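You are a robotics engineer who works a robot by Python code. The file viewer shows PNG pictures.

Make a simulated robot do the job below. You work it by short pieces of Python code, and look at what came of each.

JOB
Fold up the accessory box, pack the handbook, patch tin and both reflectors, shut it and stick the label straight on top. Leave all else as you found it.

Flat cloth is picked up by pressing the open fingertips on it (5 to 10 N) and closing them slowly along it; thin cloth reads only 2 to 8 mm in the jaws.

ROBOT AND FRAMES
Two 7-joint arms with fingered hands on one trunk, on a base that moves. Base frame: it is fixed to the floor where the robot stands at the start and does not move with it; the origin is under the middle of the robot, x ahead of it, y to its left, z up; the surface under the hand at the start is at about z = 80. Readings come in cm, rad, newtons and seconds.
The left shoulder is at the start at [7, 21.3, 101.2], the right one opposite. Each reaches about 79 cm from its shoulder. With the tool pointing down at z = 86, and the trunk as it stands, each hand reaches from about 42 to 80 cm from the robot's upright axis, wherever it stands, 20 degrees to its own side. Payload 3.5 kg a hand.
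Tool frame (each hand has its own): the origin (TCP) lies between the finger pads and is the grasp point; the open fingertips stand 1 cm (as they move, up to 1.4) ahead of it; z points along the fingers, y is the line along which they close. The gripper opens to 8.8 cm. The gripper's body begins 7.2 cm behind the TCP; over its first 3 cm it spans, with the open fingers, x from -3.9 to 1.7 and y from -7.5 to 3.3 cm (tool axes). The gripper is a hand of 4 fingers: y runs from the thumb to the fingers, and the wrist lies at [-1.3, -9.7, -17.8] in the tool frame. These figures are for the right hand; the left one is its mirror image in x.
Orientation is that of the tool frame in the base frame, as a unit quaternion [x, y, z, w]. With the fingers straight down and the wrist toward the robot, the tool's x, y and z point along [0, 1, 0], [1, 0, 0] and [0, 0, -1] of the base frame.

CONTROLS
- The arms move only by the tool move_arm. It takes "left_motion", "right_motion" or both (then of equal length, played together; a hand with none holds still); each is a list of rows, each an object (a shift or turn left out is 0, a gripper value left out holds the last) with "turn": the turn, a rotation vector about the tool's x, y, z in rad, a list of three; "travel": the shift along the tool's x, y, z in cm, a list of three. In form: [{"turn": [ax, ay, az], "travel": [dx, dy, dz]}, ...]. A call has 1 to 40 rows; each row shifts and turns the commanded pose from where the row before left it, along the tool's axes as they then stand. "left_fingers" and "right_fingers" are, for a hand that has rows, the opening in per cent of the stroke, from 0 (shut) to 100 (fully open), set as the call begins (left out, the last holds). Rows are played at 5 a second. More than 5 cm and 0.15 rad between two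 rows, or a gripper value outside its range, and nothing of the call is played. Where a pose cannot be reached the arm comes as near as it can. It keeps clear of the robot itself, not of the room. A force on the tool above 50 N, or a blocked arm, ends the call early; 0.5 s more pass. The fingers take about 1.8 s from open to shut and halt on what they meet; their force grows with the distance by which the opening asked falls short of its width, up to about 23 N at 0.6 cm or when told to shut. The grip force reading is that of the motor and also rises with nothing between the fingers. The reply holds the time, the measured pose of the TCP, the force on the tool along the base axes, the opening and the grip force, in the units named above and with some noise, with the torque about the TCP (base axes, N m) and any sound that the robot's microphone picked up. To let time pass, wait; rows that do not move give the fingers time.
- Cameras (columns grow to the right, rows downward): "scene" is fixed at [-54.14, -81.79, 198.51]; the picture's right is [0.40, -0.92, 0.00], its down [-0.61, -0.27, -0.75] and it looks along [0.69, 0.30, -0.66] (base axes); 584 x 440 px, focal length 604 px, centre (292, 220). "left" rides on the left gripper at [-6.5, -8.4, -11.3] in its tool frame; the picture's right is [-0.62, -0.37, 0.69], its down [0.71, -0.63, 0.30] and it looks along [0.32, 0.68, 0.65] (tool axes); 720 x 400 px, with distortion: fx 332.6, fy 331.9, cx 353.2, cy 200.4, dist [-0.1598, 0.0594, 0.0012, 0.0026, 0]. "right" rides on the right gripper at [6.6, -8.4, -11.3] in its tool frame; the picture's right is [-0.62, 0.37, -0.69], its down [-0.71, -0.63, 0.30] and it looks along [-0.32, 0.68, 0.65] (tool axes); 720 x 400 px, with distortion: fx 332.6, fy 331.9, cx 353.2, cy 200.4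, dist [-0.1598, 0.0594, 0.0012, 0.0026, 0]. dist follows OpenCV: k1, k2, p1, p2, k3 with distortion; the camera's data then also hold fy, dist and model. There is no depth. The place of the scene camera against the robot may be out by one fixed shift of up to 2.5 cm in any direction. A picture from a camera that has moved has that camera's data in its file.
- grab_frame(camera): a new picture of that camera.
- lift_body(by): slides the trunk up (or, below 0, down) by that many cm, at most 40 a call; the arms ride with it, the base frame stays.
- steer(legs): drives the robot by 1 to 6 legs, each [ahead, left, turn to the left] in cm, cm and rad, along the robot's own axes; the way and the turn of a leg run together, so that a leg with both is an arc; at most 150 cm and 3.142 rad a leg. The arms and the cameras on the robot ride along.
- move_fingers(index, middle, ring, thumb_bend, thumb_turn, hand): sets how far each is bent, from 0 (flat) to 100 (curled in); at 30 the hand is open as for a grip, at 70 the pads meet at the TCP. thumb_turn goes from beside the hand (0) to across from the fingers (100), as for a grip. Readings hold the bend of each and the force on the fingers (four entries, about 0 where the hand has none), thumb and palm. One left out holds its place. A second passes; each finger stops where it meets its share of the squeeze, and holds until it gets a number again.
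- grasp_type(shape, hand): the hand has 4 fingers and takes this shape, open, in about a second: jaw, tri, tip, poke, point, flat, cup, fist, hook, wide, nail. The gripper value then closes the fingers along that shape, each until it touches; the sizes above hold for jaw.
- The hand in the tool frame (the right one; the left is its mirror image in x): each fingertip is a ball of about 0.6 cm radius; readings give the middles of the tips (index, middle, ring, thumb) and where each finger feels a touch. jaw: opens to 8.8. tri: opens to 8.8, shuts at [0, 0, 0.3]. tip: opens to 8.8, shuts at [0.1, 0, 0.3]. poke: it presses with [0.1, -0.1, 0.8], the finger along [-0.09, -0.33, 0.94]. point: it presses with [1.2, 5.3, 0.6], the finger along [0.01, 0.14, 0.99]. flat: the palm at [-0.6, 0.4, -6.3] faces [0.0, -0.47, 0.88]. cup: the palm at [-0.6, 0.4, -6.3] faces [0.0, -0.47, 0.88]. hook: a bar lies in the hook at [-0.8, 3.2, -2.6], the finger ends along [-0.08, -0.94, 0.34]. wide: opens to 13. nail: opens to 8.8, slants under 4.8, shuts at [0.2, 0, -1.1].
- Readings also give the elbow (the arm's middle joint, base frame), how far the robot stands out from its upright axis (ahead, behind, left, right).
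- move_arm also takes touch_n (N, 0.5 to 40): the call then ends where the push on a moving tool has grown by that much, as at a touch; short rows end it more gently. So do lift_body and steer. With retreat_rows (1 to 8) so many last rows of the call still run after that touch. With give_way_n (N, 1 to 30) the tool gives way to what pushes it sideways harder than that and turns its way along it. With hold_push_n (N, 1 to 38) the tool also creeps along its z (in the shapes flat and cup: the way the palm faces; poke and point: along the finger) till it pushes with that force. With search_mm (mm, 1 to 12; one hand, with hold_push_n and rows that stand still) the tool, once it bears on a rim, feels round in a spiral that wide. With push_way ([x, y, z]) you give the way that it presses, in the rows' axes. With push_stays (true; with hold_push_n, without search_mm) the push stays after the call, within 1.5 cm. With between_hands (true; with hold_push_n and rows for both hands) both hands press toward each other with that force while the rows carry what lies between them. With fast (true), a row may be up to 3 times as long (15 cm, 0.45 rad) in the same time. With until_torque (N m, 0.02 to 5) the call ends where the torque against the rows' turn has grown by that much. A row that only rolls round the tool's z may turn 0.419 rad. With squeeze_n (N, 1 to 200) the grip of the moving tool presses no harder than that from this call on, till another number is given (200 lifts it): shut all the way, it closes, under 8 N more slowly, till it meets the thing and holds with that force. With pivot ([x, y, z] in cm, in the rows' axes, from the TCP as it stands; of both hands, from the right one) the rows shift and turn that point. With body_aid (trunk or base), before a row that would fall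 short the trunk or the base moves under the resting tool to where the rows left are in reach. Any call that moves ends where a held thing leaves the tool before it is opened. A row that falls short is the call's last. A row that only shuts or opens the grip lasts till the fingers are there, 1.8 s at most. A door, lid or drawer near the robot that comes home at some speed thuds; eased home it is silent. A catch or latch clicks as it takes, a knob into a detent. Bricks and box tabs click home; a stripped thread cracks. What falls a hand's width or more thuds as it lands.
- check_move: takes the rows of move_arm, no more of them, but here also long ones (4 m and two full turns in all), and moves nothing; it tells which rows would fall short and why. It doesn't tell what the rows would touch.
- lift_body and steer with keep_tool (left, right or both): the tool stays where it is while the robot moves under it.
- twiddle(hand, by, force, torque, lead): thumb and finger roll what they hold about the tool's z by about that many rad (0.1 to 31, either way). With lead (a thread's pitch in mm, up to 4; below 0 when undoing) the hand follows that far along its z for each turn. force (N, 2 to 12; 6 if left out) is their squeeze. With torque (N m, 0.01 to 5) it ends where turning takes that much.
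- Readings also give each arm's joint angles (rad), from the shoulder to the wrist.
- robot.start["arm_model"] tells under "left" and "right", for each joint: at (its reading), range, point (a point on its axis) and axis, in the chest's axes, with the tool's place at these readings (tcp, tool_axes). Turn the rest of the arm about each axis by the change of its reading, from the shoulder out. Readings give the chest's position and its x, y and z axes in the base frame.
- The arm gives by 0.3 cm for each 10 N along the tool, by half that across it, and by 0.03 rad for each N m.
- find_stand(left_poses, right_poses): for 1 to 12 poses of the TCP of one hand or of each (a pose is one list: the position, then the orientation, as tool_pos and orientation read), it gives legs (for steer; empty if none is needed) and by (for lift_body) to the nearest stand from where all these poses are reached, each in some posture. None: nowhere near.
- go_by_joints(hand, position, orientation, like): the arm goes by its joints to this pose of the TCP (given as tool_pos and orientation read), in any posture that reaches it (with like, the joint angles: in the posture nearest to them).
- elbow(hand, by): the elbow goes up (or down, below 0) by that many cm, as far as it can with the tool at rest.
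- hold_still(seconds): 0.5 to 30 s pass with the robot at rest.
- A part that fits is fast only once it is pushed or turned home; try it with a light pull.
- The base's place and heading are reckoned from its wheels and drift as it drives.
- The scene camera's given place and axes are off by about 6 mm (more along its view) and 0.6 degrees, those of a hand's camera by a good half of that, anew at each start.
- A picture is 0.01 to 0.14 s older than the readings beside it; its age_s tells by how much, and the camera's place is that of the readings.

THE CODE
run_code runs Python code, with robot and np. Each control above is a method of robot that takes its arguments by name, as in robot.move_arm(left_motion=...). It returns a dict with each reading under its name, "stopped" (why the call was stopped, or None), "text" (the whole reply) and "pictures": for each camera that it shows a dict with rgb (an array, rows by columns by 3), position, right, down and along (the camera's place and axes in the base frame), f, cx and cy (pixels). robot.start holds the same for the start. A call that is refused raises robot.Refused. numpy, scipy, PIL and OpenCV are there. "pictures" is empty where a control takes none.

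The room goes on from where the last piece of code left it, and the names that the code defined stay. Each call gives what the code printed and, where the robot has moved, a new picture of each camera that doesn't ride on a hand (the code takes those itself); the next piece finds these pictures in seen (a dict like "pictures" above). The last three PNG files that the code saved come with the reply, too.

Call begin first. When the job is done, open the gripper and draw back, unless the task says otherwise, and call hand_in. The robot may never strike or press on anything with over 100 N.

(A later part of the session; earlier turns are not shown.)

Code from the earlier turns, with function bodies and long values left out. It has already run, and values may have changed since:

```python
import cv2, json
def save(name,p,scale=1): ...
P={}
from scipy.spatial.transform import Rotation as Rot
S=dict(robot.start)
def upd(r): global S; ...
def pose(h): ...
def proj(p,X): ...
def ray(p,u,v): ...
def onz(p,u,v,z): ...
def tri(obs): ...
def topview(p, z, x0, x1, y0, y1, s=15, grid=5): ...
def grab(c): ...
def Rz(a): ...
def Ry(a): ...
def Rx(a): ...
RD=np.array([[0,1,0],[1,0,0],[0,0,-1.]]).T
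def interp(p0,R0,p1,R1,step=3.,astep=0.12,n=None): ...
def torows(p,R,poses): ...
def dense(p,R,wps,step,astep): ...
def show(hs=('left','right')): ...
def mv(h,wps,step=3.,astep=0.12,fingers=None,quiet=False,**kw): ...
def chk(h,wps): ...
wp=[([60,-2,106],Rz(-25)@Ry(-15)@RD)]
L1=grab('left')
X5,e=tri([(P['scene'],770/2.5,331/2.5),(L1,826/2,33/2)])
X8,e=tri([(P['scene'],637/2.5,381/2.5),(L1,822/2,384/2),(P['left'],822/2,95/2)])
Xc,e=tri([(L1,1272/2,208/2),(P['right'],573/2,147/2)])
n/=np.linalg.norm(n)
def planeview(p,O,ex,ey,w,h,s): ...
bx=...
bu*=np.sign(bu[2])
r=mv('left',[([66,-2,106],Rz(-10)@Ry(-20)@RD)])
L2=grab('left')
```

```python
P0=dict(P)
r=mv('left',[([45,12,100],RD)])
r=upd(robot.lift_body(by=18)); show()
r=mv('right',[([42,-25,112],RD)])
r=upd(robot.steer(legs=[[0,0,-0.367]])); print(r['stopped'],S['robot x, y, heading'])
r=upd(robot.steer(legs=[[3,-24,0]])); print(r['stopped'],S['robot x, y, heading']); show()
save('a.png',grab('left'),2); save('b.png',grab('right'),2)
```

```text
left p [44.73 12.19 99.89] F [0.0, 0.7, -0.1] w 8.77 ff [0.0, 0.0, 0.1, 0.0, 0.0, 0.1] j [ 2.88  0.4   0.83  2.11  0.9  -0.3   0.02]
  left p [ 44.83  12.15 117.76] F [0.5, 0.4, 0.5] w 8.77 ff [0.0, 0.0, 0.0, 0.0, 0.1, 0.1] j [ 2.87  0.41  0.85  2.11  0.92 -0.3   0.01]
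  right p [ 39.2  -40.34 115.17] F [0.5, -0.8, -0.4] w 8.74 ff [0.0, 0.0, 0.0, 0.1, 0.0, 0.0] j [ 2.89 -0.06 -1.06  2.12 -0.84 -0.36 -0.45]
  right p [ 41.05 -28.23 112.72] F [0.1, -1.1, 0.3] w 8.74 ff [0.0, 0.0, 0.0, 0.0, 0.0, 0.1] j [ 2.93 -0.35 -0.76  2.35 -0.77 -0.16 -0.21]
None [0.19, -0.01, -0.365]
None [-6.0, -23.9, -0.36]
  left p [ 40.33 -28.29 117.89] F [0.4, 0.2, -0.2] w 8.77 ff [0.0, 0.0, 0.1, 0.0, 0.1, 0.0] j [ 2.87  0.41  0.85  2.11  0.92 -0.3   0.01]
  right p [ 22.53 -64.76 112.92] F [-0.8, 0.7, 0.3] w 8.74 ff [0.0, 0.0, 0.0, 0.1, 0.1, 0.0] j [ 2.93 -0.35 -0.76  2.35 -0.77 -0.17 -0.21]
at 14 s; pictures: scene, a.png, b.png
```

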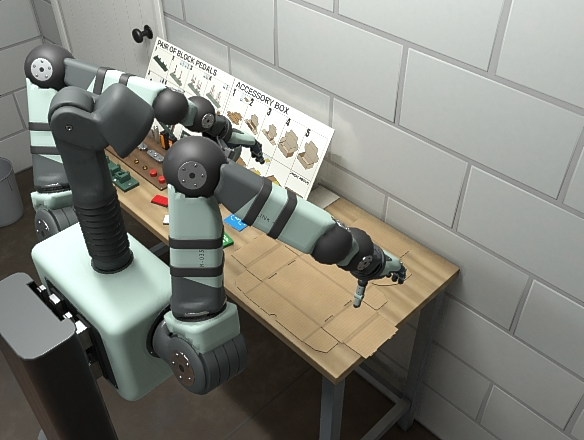

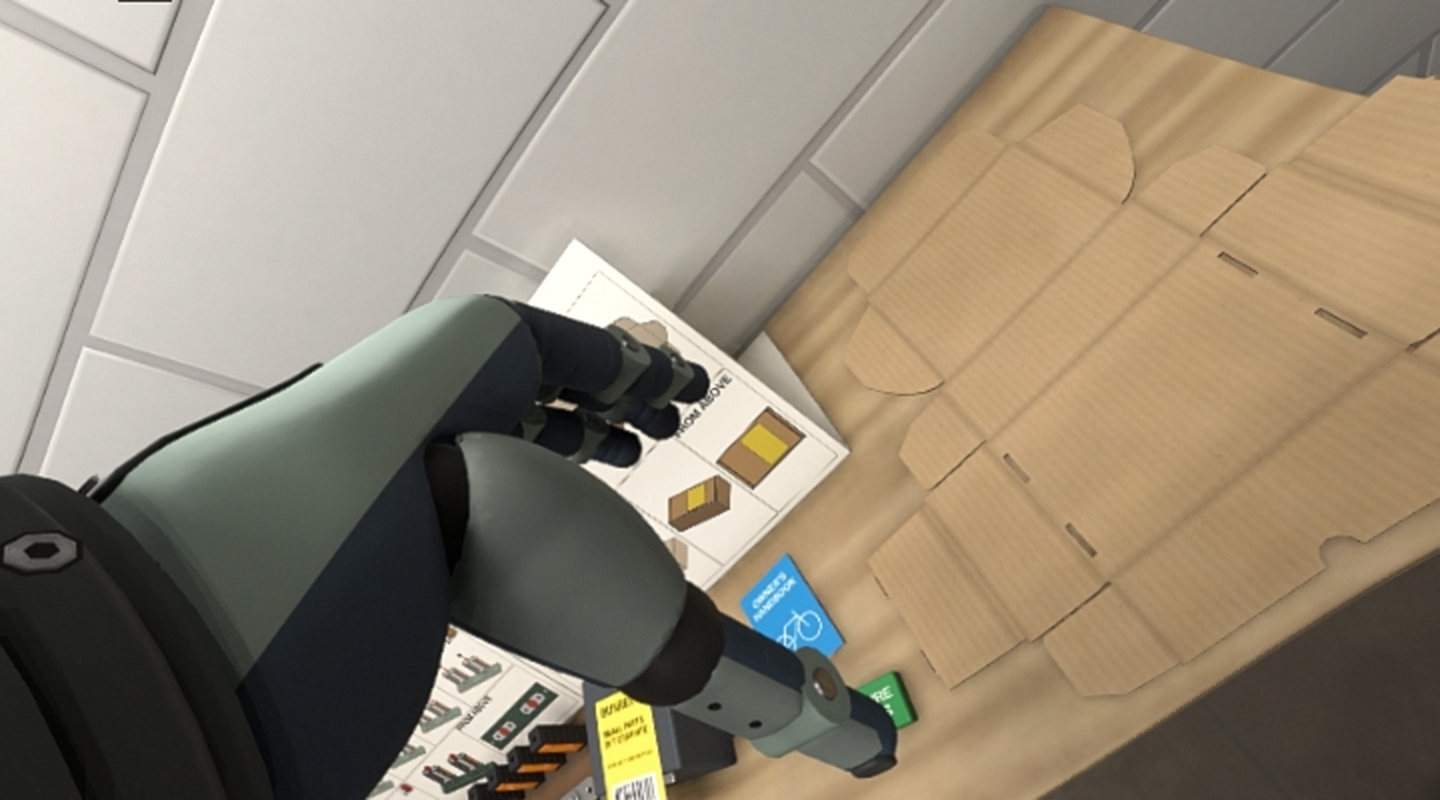

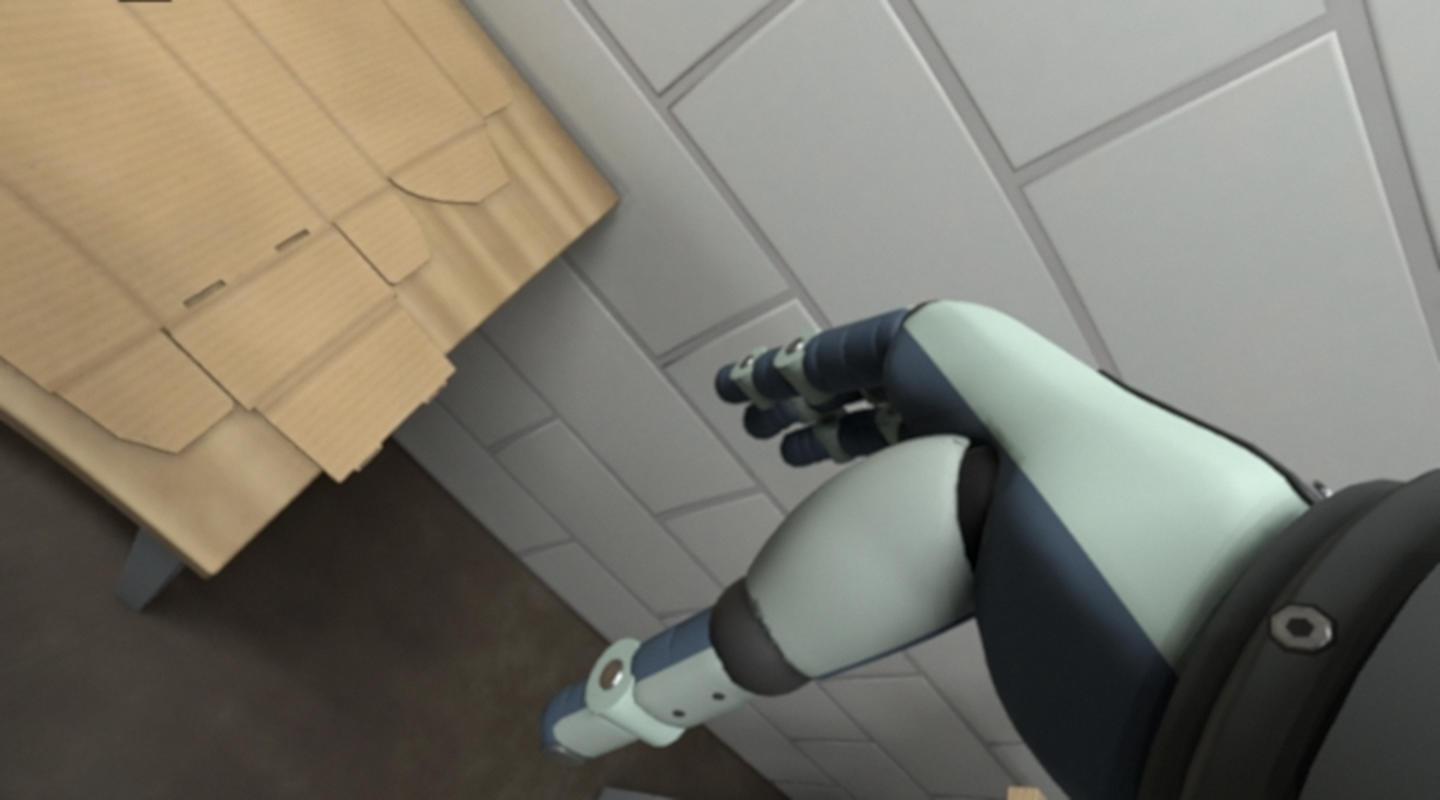

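```python
WO=np.array([45.0,-43.0,80.0]); WR=Rz(-21.0)
def toW(p): return WR.T@(np.array(p,float)-WO)
def toB(p): return WO+WR@np.array(p,float)
def pose(h):
    return toW(S[h+'_tool_pos']),WR.T@Rot.from_quat(S[h+'_orientation']).as_matrix()
def picW(p):
    q=dict(p); q['position']=toW(p['position'])
    for k in('right','down','along'): q[k]=WR.T@np.array(p[k])
    return q
def grab(c):
    r=robot.grab_frame(camera=c); return picW(r['pictures'][c])
def force(h): return WR.T@np.array(S[h+'_contact_force'])
def tips(h):
    p,R=pose(h); return p+np.array(S[h+'_fingertips'])@R.T
def show(hs=('left','right')):
    for h in hs:
        p,R=pose(h)
        print(' ',h,'p',p,'F',force(h),'w',S[h+'_width'],'ff',S[h+'_finger forces'],'j',np.array(S[h+'_joint angles']))
L3=grab('left');R3=grab('right');SC=grab('scene')
save('a.png',topview(L3,0.2,-18,38,-32,32,20,2*2.5))
save('b.png',topview(R3,0.2,-18,38,-32,32,20,5))
save('c.png',topview(SC,0.2,-18,38,-32,32,20,5))
show(); print(toW([-6,-23.9,0]))
```

```text
left p [-9.63 12.06 37.89] F [ 0.3   0.33 -0.2 ] w 8.77 ff [0.0, 0.0, 0.1, 0.0, 0.1, 0.0] j [ 2.87  0.41  0.85  2.11  0.92 -0.3   0.01]
  right p [-13.18 -28.37  32.92] F [-1.    0.37  0.3 ] w 8.74 ff [0.0, 0.0, 0.0, 0.1, 0.1, 0.0] j [ 2.93 -0.35 -0.76  2.35 -0.77 -0.17 -0.21]
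[-54.46  -0.45 -80.  ]
at 14 s; pictures: a.png, b.png, c.png
```

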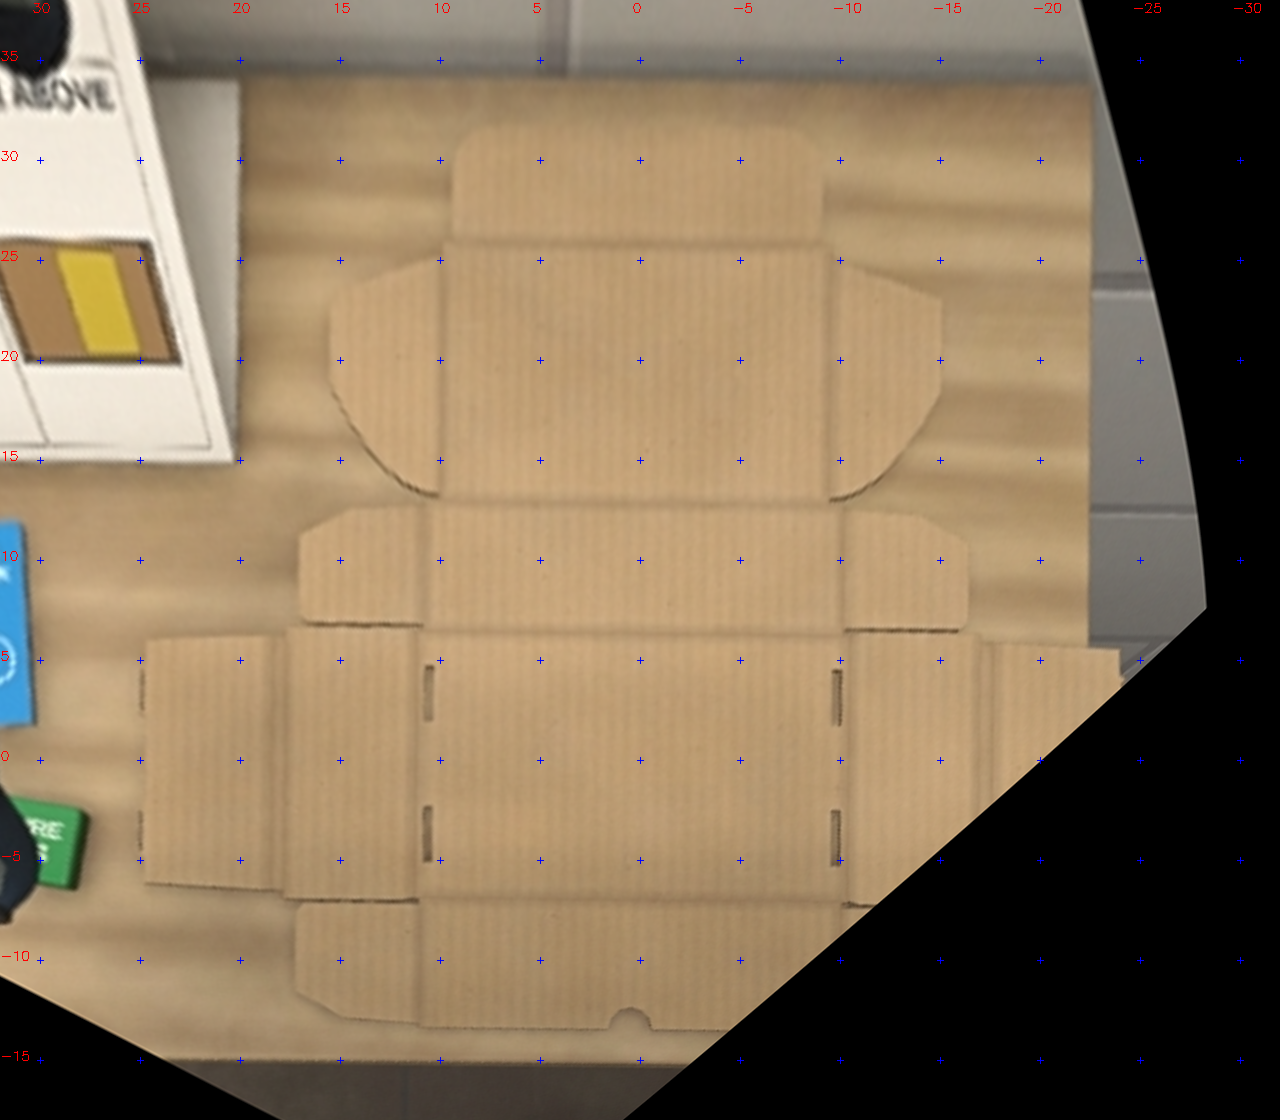

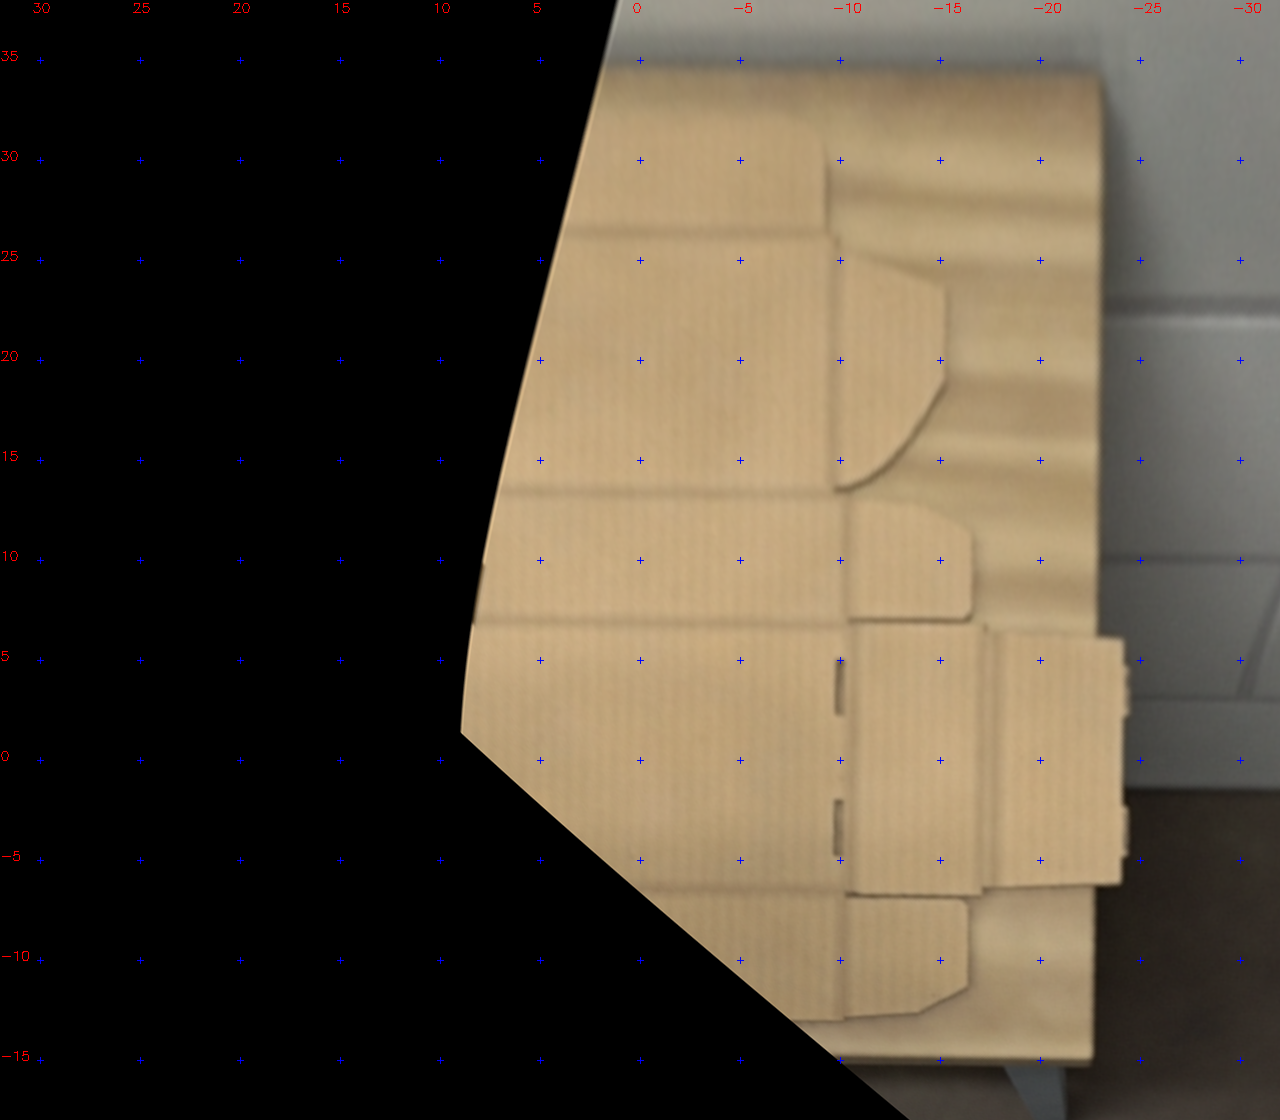

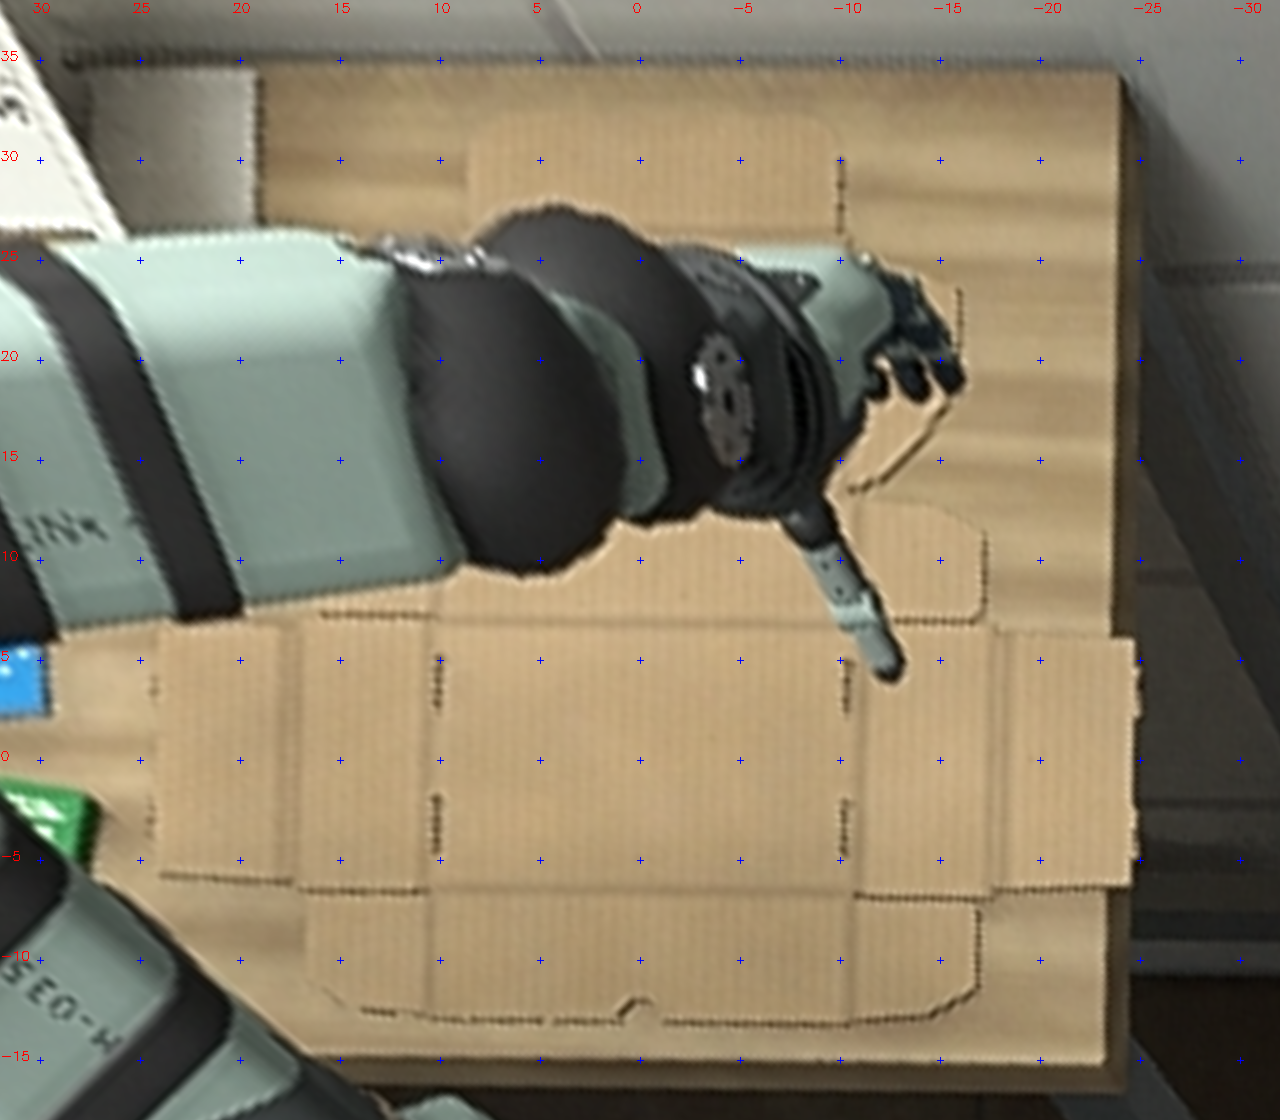

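```python
from scipy.optimize import least_squares
AM=robot.start['arm_model']
def chestW():
    return toW(S['chest position']),WR.T@np.array(S['chest axes']).T
def fk(h,q,full=False,chest=None):
    m=AM[h]; R=np.eye(3);t=np.zeros(3);pts=[]
    for i in range(7):
        a=np.array(m['axis'][i]);a=a/np.linalg.norm(a);p=np.array(m['point'][i])
        pts.append(R@p+t)
        Ri=Rot.from_rotvec(a*(q[i]-m['at'][i])).as_matrix()
        t=R@(p-Ri@p)+t;R=R@Ri
    c,C=chest if chest is not None else chestW()
    pos=c+C@(R@np.array(m['tcp'])+t);Rt=C@R@np.array(m['tool_axes']).T
    if full: return pos,Rt,[c+C@x for x in pts]
    return pos,Rt
def ik(h,p,R,q0=None,chest=None,wm=0.15):
    rg=np.array(AM[h]['range']); q0=np.array(S[h+'_joint angles']) if q0 is None else np.array(q0)
    mid=rg.mean(1);half=(rg[:,1]-rg[:,0])/2
    ch=chest if chest is not None else chestW()
    def f(q):
        a,B=fk(h,q,chest=ch)
        return np.r_[a-p,20*Rot.from_matrix(R.T@B).as_rotvec(),wm*((q-mid)/half)**3]
    s=least_squares(f,np.clip(q0,rg[:,0]+1e-3,rg[:,1]-1e-3),bounds=(rg[:,0],rg[:,1]),max_nfev=80)
    return s.x,float(np.linalg.norm(s.fun[:6])),float(np.min(np.minimum(s.x-rg[:,0],rg[:,1]-s.x)))
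for h in('left','right'):
    print(fk(h,S[h+'_joint angles'])[0],pose(h)[0])
print(chestW())
for h,p,R in [('right',[0,-8,10],RD),('left',[-8,16,18],Rz(-30)@RD),('right',[-10,0,2],RD),('right',[25,0,2],RD),('right',[0,-8,2],Rz(90)@RD),('right',[0,-8,2],Rz(45)@RD),('right',[0,-8,2],Rz(-45)@RD),('right',[0,-8,2],Rz(-90)@RD)]:
    print(h,p,ik(h,np.array(p),R)); 
print(chk('right',[([0,-8,10],RD)]))
```

```text
[-9.79 12.2  37.87] [-9.63 12.06 37.89]
[-13.36 -28.11  33.01] [-13.18 -28.37  32.92]
(array([-54.04,  -0.3 ,  39.16]), array([[ 1., -0.,  0.],
       [ 0.,  1.,  0.],
       [-0., -0.,  1.]]))
right [0, -8, 10] (array([ 1.93,  0.24,  0.85,  1.75,  0.83,  0.41, -0.1 ]), 0.00032467761082448577, 0.638948550489741)
left [-8, 16, 18] (array([ 2.18,  0.87,  0.88,  2.19,  0.7 ,  0.22, -0.89]), 0.0029366400509328026, 0.32662253822782716)
right [-10, 0, 2] (array([ 1.69, -0.06,  0.91,  1.81,  1.08,  0.65,  0.32]), 0.0016037112350633157, 0.3389705860870525)
right [25, 0, 2] (array([ 1.32, -0.33, -0.44,  0.2 ,  0.  , -0.36,  0.58]), 7.905467402689367, 0.07158832249371777)
right [0, -8, 2] (array([ 1.68,  0.24,  0.5 ,  1.16, -0.15, -0.63, -1.64]), 0.00010788384184238451, 0.6449944846277957)
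right [0, -8, 2] (array([ 1.7 ,  0.41,  0.73,  1.56,  0.18,  0.11, -1.2 ]), 0.000394229262465002, 0.813675709489758)
right [0, -8, 2] (array([ 1.69, -0.2 ,  0.7 ,  1.25,  1.16,  0.11,  0.73]), 0.001884977275814843, 0.1982983755303055)
right [0, -8, 2] (array([ 1.48, -0.4 ,  0.63,  0.57,  1.47, -0.35,  0.96]), 1.8813249913270726, 1.6653345369377348e-16)
every row is in reach
right fingertips at the last pose, as now bent (base frame): [[46.9, -52.0, 89.7], [46.5, -53.3, 89.6], [46.0, -54.6, 89.9], [37.5, -48.9, 89.8]]
at 14 s; pictures: scene
```

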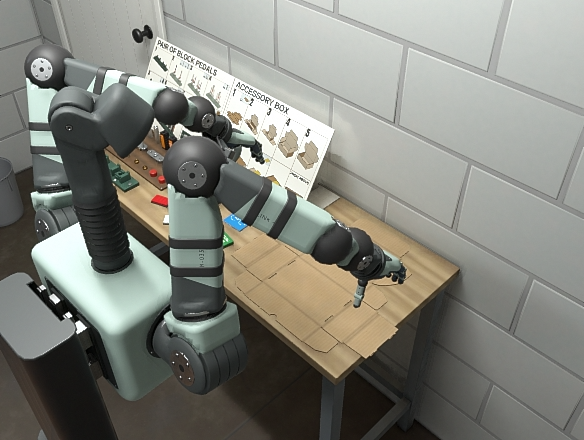

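```python
CAMP={'left':np.array([-6.5,-8.4,-11.3]),'right':np.array([6.6,-8.4,-11.3])}
r=mv('right',[([0,-10,14],RD)])
wp=[([-2,13,16],Rz(-45)@Ry(-15)@RD)]
print(chk('left',wp))
r=mv('left',wp)
save('a.png',grab('left'),2)
```

```text
right p [  0.09 -10.1   14.12] F [-1.11  0.11  0.  ] w 8.74 ff [0.1, 0.0, 0.0, 0.0, 0.0, 0.0] j [ 2.34 -0.18  0.25  1.88  0.23  0.18  0.25]
every row is in reach
left fingertips at the last pose, as now bent (base frame): [[49.1, -34.8, 97.1], [50.4, -34.4, 97.0], [51.7, -33.7, 97.3], [45.6, -25.9, 94.6]]
  left p [-2.35 12.77 16.2 ] F [-0.02 -0.22  0.  ] w 8.77 ff [0.0, 0.0, 0.1, 0.0, 0.0, 0.0] j [ 2.11  0.81  0.61  2.    0.06  0.13 -1.32]
at 20 s; pictures: scene, a.png
```

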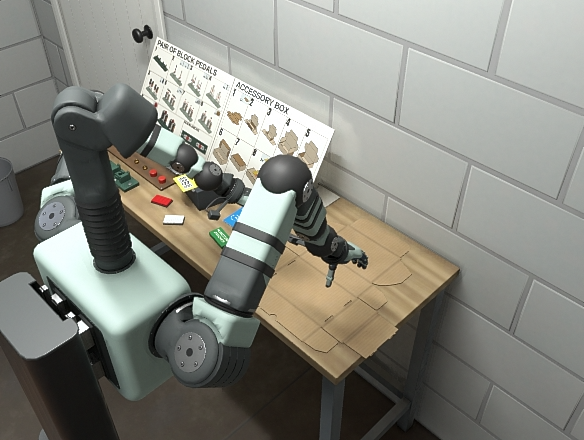

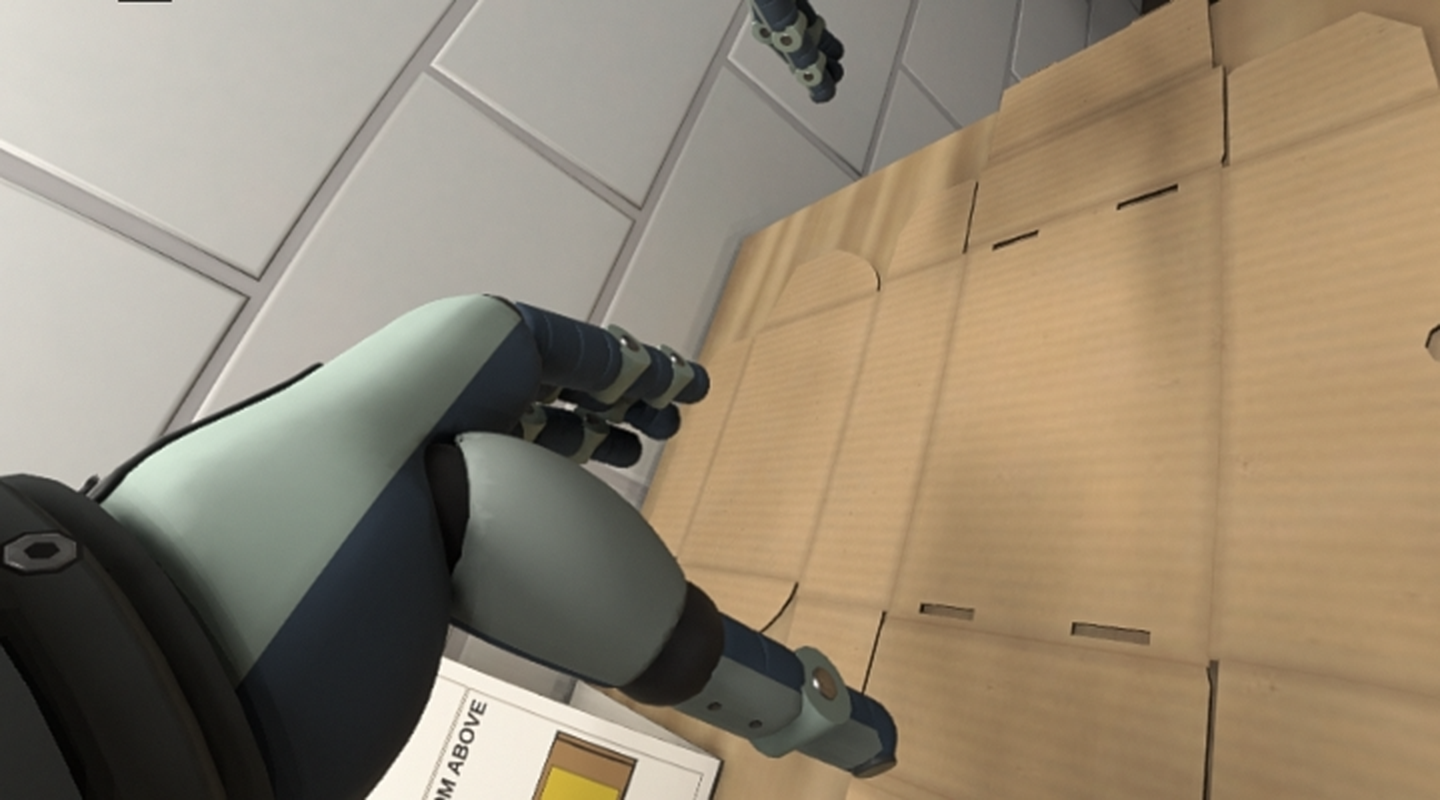

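```python
CAX={'left':np.array([[-0.62,-0.37,0.69],[0.71,-0.63,0.30],[0.32,0.68,0.65]]),'right':np.array([[-0.62,0.37,-0.69],[-0.71,-0.63,0.30],[-0.32,0.68,0.65]])}
def lookposes(h,cam,tgt,px=(0.5,-0.1),top=3,zmin=8,chest=None):
    cam=np.array(cam,float);tgt=np.array(tgt,float)
    A=CAX[h]; dt=A[2]+(px[0] if h=='left' else -px[0])*A[0]+px[1]*A[1]; dt/=np.linalg.norm(dt)
    d=tgt-cam; d/=np.linalg.norm(d)
    R0=Rot.align_vectors([d],[dt])[0].as_matrix(); out=[]
    Rc=pose(h)[1]
    for a in range(0,360,15):
        R=Rot.from_rotvec(d*np.radians(a)).as_matrix()@R0
        p=cam-R@CAMP[h]
        ang=np.linalg.norm(Rot.from_matrix(Rc.T@R).as_rotvec())
        if ang>2.0: continue
        q,e,m=ik(h,p,R,chest=chest)
        if e<0.1 and min(p[2],(p+R@[0,5,0])[2],(p+R@[0,-5,0])[2])>zmin: out.append((m-0.25*ang,p,R,m,ang))
    out.sort(key=lambda t:-t[0]); return out[:top]
def vview(p,tgt,fov=50,W=1100,H=800,up=(0,0,1),marks=None):
    d=np.array(tgt,float)-p['position'];d/=np.linalg.norm(d)
    r=np.cross(d,up);r/=np.linalg.norm(r);dn=np.cross(d,r)
    f=W/2/np.tan(np.radians(fov/2))
    a,b=np.meshgrid((np.arange(W)-W/2)/f,(np.arange(H)-H/2)/f)
    X=p['position']+10*(d+a.reshape(-1,1)*r+b.reshape(-1,1)*dn)
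    uv=proj(p,X).astype(np.float32)
    im=cv2.remap(p['rgb'],uv[:,0].reshape(H,W),uv[:,1].reshape(H,W),cv2.INTER_CUBIC).copy()
    q={'rgb':im,'position':p['position'],'right':r,'down':dn,'along':d,'f':f,'cx':W/2,'cy':H/2}
    if marks is not None:
        for u,v in proj(q,marks): cv2.drawMarker(im,(int(u),int(v)),(255,0,0),cv2.MARKER_CROSS,9,1)
    return q
for o in lookposes('left',[-3,16,22],[-2,-10,19]): print(o[1],o[3],o[4],o[2].round(2).tolist())
```

```text
[ 4.67  2.99 18.49] 0.8707454846826324 0.891956262571867 [[0.88, 0.45, -0.16], [0.14, -0.57, -0.81], [-0.46, 0.69, -0.56]]
[ 4.95  2.78 20.4 ] 0.8606356743703899 0.8963397170771245 [[0.97, 0.24, -0.03], [0.12, -0.58, -0.8], [-0.21, 0.78, -0.59]]
[ 3.91  3.16 16.71] 0.8728552617535201 0.9569416388505982 [[0.73, 0.63, -0.27], [0.16, -0.54, -0.82], [-0.67, 0.55, -0.5]]
at 20 s; pictures: none, as the robot has not moved
```

```python
o=lookposes('left',[-3,17,21],[-2,-10,18])[0]
mv('left',[(o[1],o[2])])
def handpic(label):
    p=grab('left'); q=vview(p,[-1.5,-10,19],fov=44,W=600,H=560,marks=tips('right'))
    im=q['rgb']; cv2.putText(im,label,(5,20),0,0.7,(255,0,0),2)
    pp,RR=pose('right')
    for yy in range(-8,9,2):
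        for zz in range(-12,3,2):
            u,v=proj(q,pp+RR@[0,yy,zz])[0]; cv2.circle(im,(int(u),int(v)),2 if (yy or zz) else 4,(0,0,255),-1)
    print(label,S['right_fingertips'],S['right_width'],S['right_bend']); return im
ims=[handpic('jaw open')]
def setf(h,v,**kw):
    return upd(robot.move_arm(**{h+'_motion':[{'travel':[0,0,0]}],h+'_fingers':v},**kw))
def shape(h,s): return upd(robot.grasp_type(shape=s,hand=h))
setf('right',3);ims.append(handpic('jaw 3'))
shape('right','nail');ims.append(handpic('nail open'))
setf('right',30);ims.append(handpic('nail 30'))
setf('right',5);ims.append(handpic('nail 5'))
shape('right','poke');ims.append(handpic('poke'))
save('a.png',np.vstack([np.hstack(ims[:3]),np.hstack(ims[3:6])]))
ims=[]
for s in['point','flat','hook','wide','cup','tip']:
    shape('right',s);ims.append(handpic(s))
save('b.png',np.vstack([np.hstack(ims[:3]),np.hstack(ims[3:6])]))
```

```text
left p [ 5.13  3.63 19.21] F [ 0.12 -0.6   0.2 ] w 8.77 ff [0.0, 0.0, 0.0, 0.0, 0.0, 0.0] j [ 1.32  0.48  1.21  0.87 -0.69 -0.98 -1.15]
jaw open [[0.5, 4.94, 0.24], [-0.9, 4.94, 0.31], [-2.35, 5.05, -0.03], [0.03, -4.99, 0.12]] 8.74 [30.0, 30.0, 30.0, 30.0, 97.0]
jaw 3 [[0.51, 0.64, 0.35], [-0.88, 0.71, 0.25], [-2.3, 0.8, 0.07], [-0.01, -0.79, 0.23]] 0.37 [70.0, 69.0, 68.0, 68.0, 100.0]
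nail open [[0.12, 4.86, 0.17], [-0.87, -0.24, -3.78], [-2.13, -0.69, -4.44], [0.0, -4.9, 0.2]] 8.23 [31.0, 92.0, 94.0, 33.0, 97.0]
nail 30 [[0.18, 1.86, -1.01], [-0.86, -0.27, -3.9], [-2.1, -0.5, -4.68], [0.14, -2.03, -1.08]] 2.65 [69.0, 93.0, 95.0, 50.0, 100.0]
nail 5 [[0.26, 0.84, -1.14], [-0.77, -0.27, -3.97], [-2.12, -0.5, -4.74], [0.19, -0.85, -1.22]] 0.51 [74.0, 93.0, 95.0, 50.0, 100.0]
poke [[0.25, 0.46, 0.4], [-0.77, -0.29, -3.55], [-2.12, -0.65, -4.32], [0.95, 0.18, -3.28]] 0.0 [68.0, 90.0, 92.0, 100.0, 95.0]
point [[1.23, 5.52, -0.07], [-0.84, -0.74, -4.32], [-2.18, -1.01, -4.88], [1.61, 3.03, -2.32]] 0.0 [26.0, 96.0, 97.0, 99.0, 56.0]
flat [[1.0, 8.12, -2.06], [-0.88, 8.59, -1.27], [-2.74, 7.83, -1.59], [3.38, 4.77, -3.97]] 0.0 [0.0, 3.0, 5.0, 34.0, 20.0]
hook [[0.73, 2.76, -1.34], [-0.9, 3.23, -0.8], [-2.31, 2.88, -1.04], [4.0, 4.17, -3.57]] 3.98 [59.0, 51.0, 54.0, 75.0, 16.0]
wide [[0.48, 6.97, -1.25], [-0.92, 6.76, -1.0], [-2.34, 6.74, -1.24], [0.75, -6.5, -0.81]] 10.89 [14.0, 17.0, 16.0, 0.0, 77.0]
cup [[1.63, 8.26, -2.31], [-0.75, 9.11, -1.91], [-3.12, 8.34, -2.16], [5.04, 2.91, -2.69]] 5.65 [0.0, 0.0, 0.0, 32.0, 33.0]
tip [[0.11, 4.92, 0.13], [-0.79, -0.23, -3.72], [-2.06, -0.58, -4.25], [0.52, -4.85, 0.18]] 8.39 [31.0, 91.0, 93.0, 32.0, 93.0]
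at 37 s; pictures: scene, a.png, b.png
```

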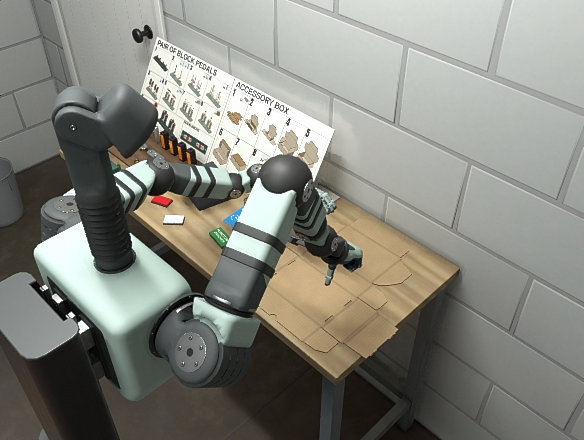

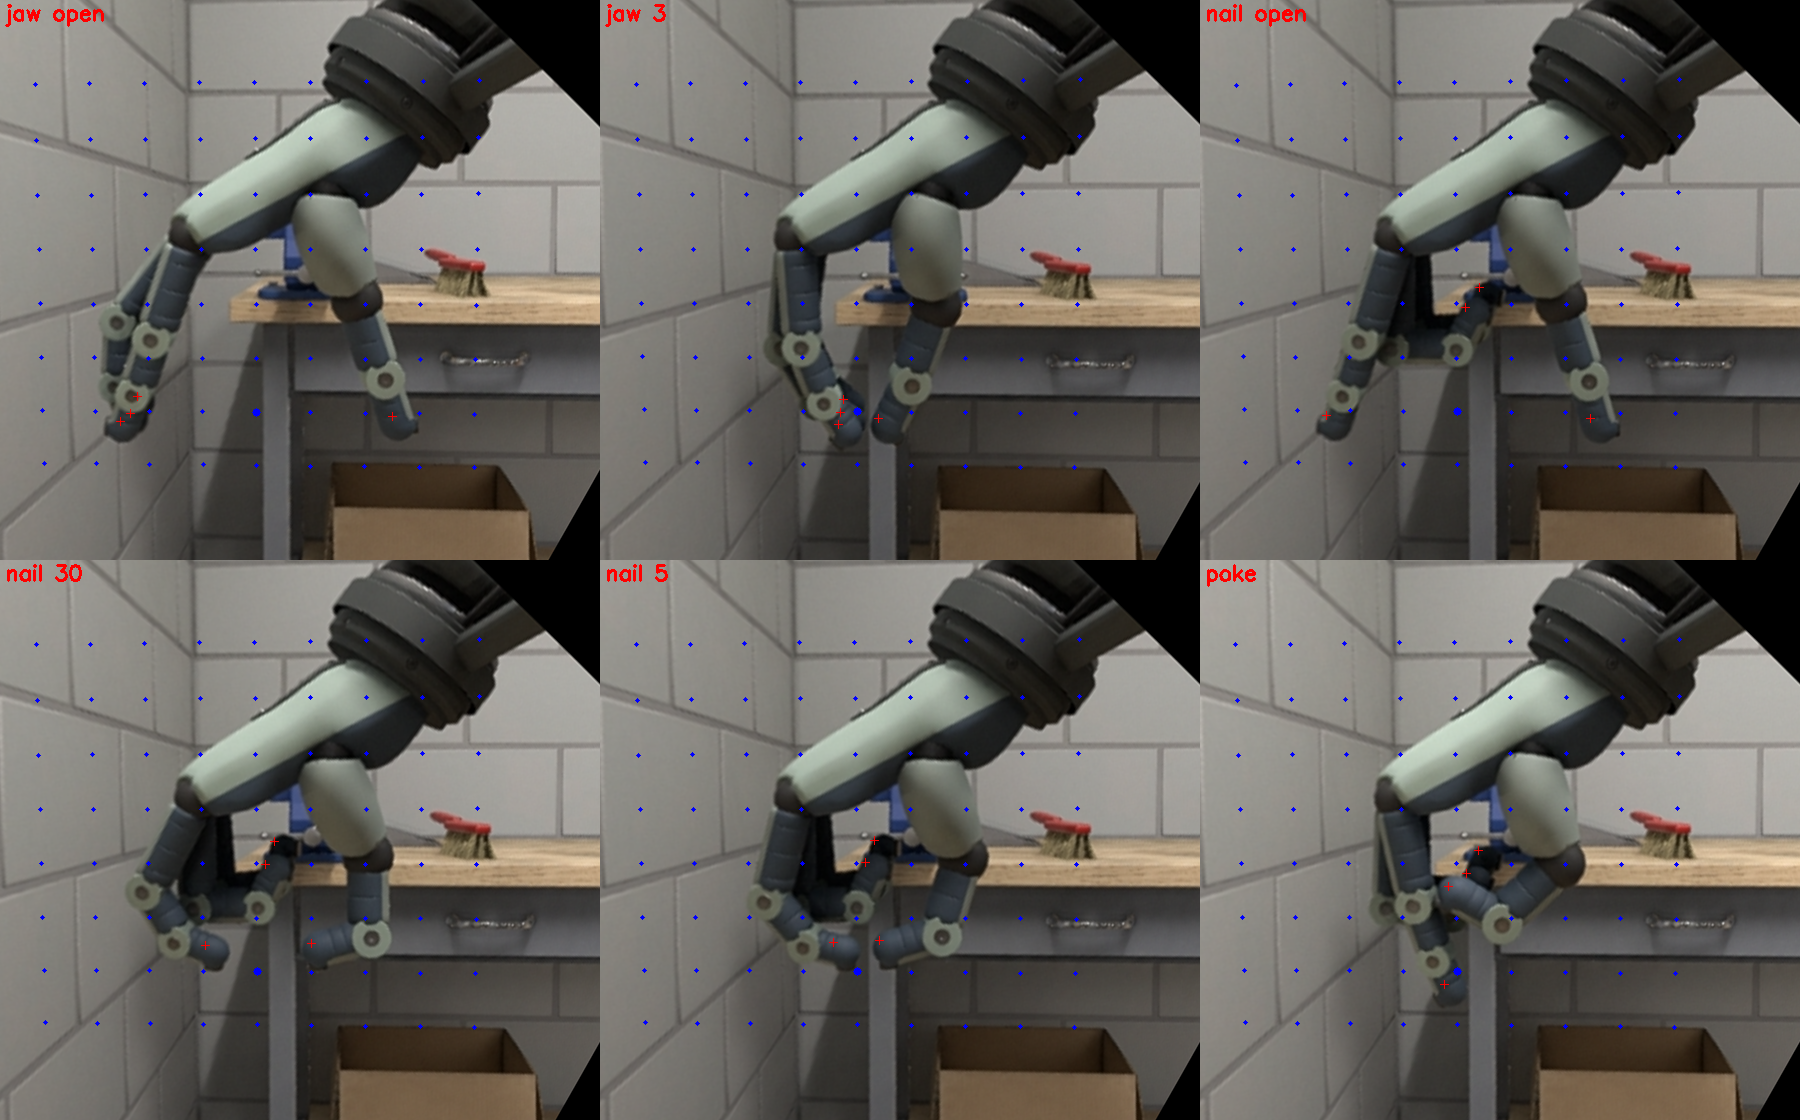

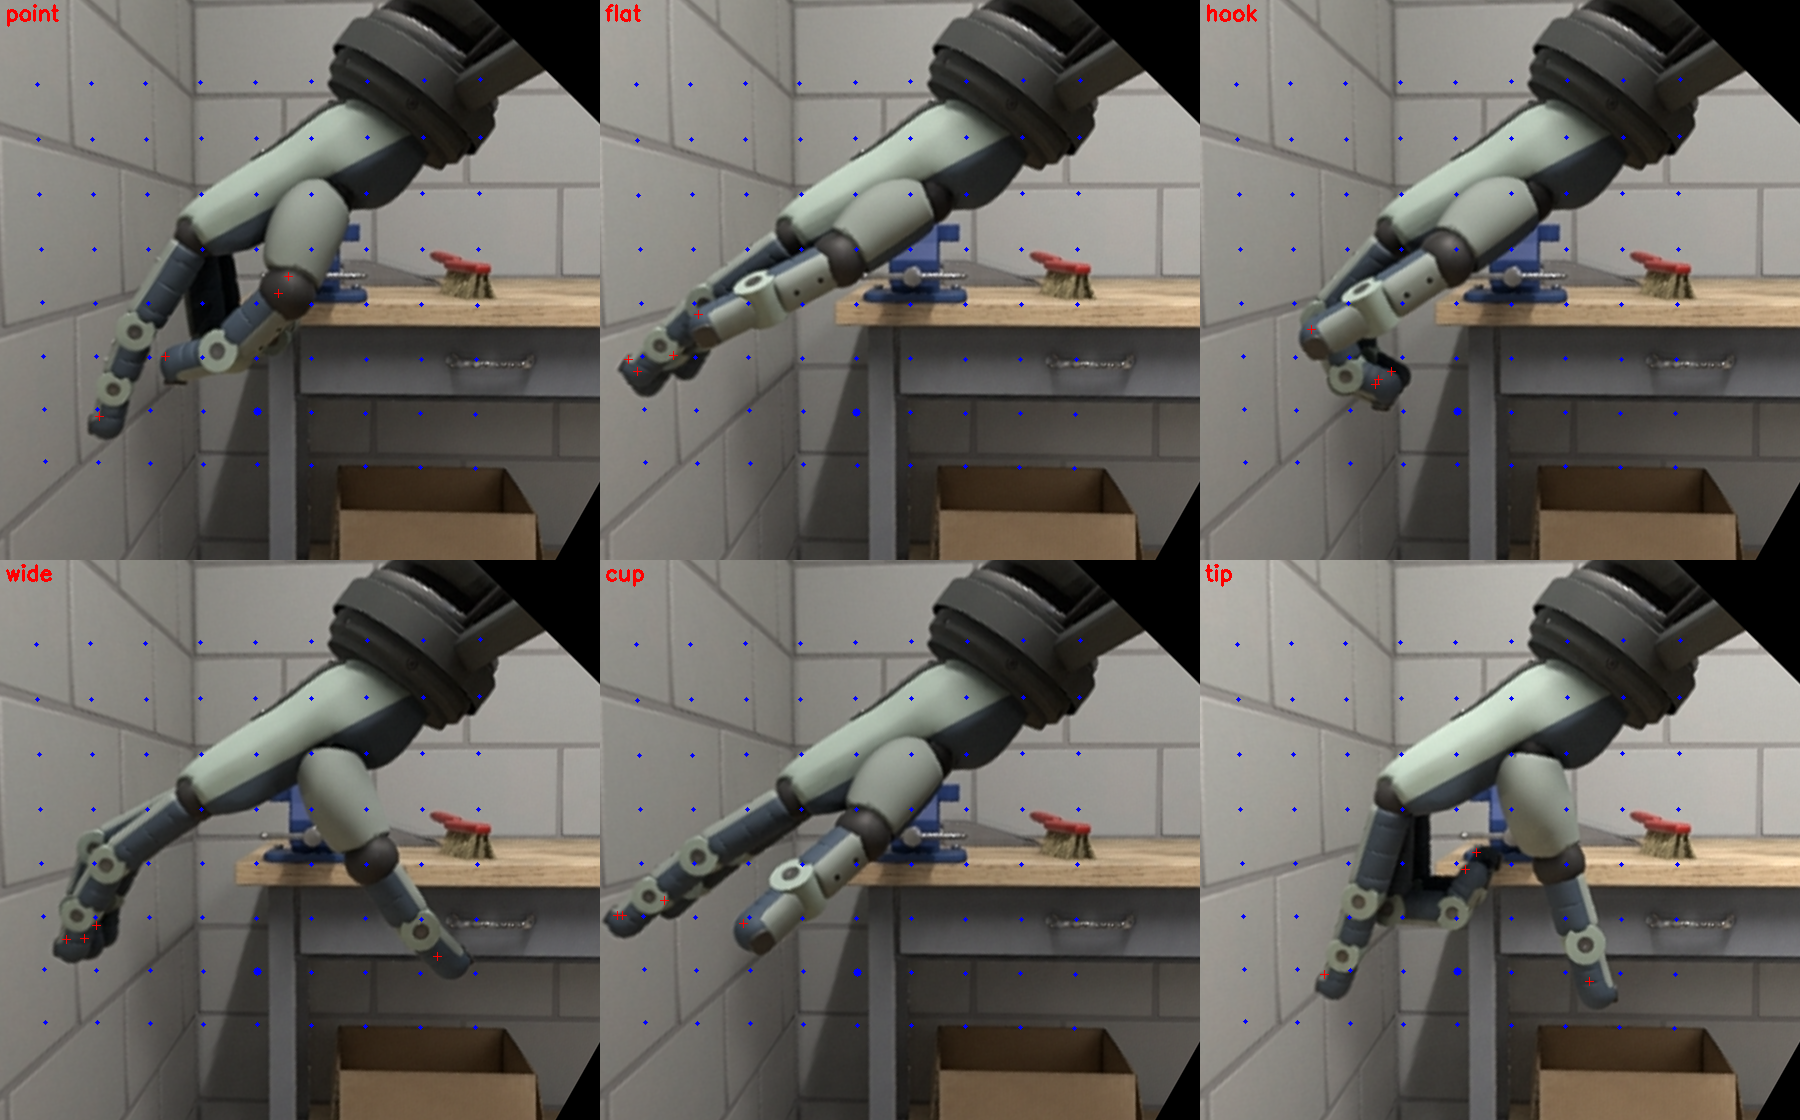

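```python
def RT(yaw,pitch=0,roll=0):
    # pitch>0: fingers tilt forward (away from wrist), roll about the heading axis
    return Rz(yaw)@Ry(-pitch)@Rx(roll)@RD
def elb(h): return toW(S[h+'_elbow'])
def settle(h,p,R=None,n=2,tol=0.06):
    for i in range(n):
        q,Q=pose(h)
        if np.linalg.norm(q-p)<tol: break
        mv(h,[(p,R)],quiet=True)
mv('right',[([-8,-16,16],RT(0))])
shape('left','poke')
print(chk('left',[([3.5,6,12],RT(-60)),([3.5,6,1],RT(-60))]))
mv('left',[([3.5,6,12],RT(-60))]); print(elb('left'))
mv('left',[([3.5,6,4],RT(-60))])
for i in range(3):
    r=upd(robot.hold_still(seconds=0.5)); show(['left'])
mv('left',[([3.5,6,4],RT(-60))])
print(S['left_fingertips'],tips('left'))
```

```text
right p [ -7.91 -16.01  15.84] F [ 0.54 -0.01  0.3 ] w 8.59 ff [0.0, 0.0, 0.0, 0.1, 0.0, 0.0] j [ 2.52 -0.06  0.18  2.27  0.17  0.41  0.19]
every row is in reach
left fingertips at the last pose, as now bent (base frame): [[50.3, -38.8, 80.7], [51.1, -38.0, 84.9], [52.4, -37.5, 85.3], [49.5, -38.7, 84.3]]
  left p [ 3.62  6.17 12.03] F [0.75 0.83 0.6 ] w 0.0 ff [0.0, 0.1, 0.0, 0.0, 0.0, 0.0] j [ 2.    0.27  0.54  1.45  0.03 -0.32 -1.16]
[-20.2   27.45  48.33]
  left p [3.2  6.05 3.83] F [-1.53 -0.48  0.2 ] w 0.0 ff [0.0, 0.0, 0.0, 0.0, 0.0, 0.0] j [ 1.78  0.24  0.51  1.33 -0.07 -0.24 -1.21]
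  left p [3.19 6.02 3.86] F [-0.6  -0.66  0.5 ] w 0.0 ff [0.1, 0.0, 0.0, 0.0, 0.0, 0.0] j [ 1.78  0.24  0.51  1.33 -0.07 -0.24 -1.21]
  left p [3.19 6.02 3.88] F [-0.22  0.02  0.5 ] w 0.0 ff [0.0, 0.1, 0.0, 0.0, 0.0, 0.0] j [ 1.78  0.24  0.51  1.33 -0.06 -0.24 -1.21]
  left p [3.19 6.02 3.88] F [-0.6  -0.12 -0.5 ] w 0.0 ff [0.0, 0.0, 0.1, 0.0, 0.0, 0.0] j [ 1.78  0.24  0.51  1.33 -0.06 -0.24 -1.21]
  left p [3.47 5.97 4.02] F [ 0.54  1.39 -0.3 ] w 0.0 ff [0.0, 0.0, 0.1, 0.0, 0.0, 0.0] j [ 1.78  0.23  0.51  1.31 -0.05 -0.26 -1.21]
[[-0.18, -0.03, 0.28], [0.81, -0.29, -3.9], [2.1, -0.6, -4.77], [-0.45, -0.2, -3.38]] [[3.3  5.91 3.74]
 [4.05 6.61 7.92]
 [5.01 7.52 8.79]
 [3.   5.9  7.4 ]]
at 46 s; pictures: scene
```

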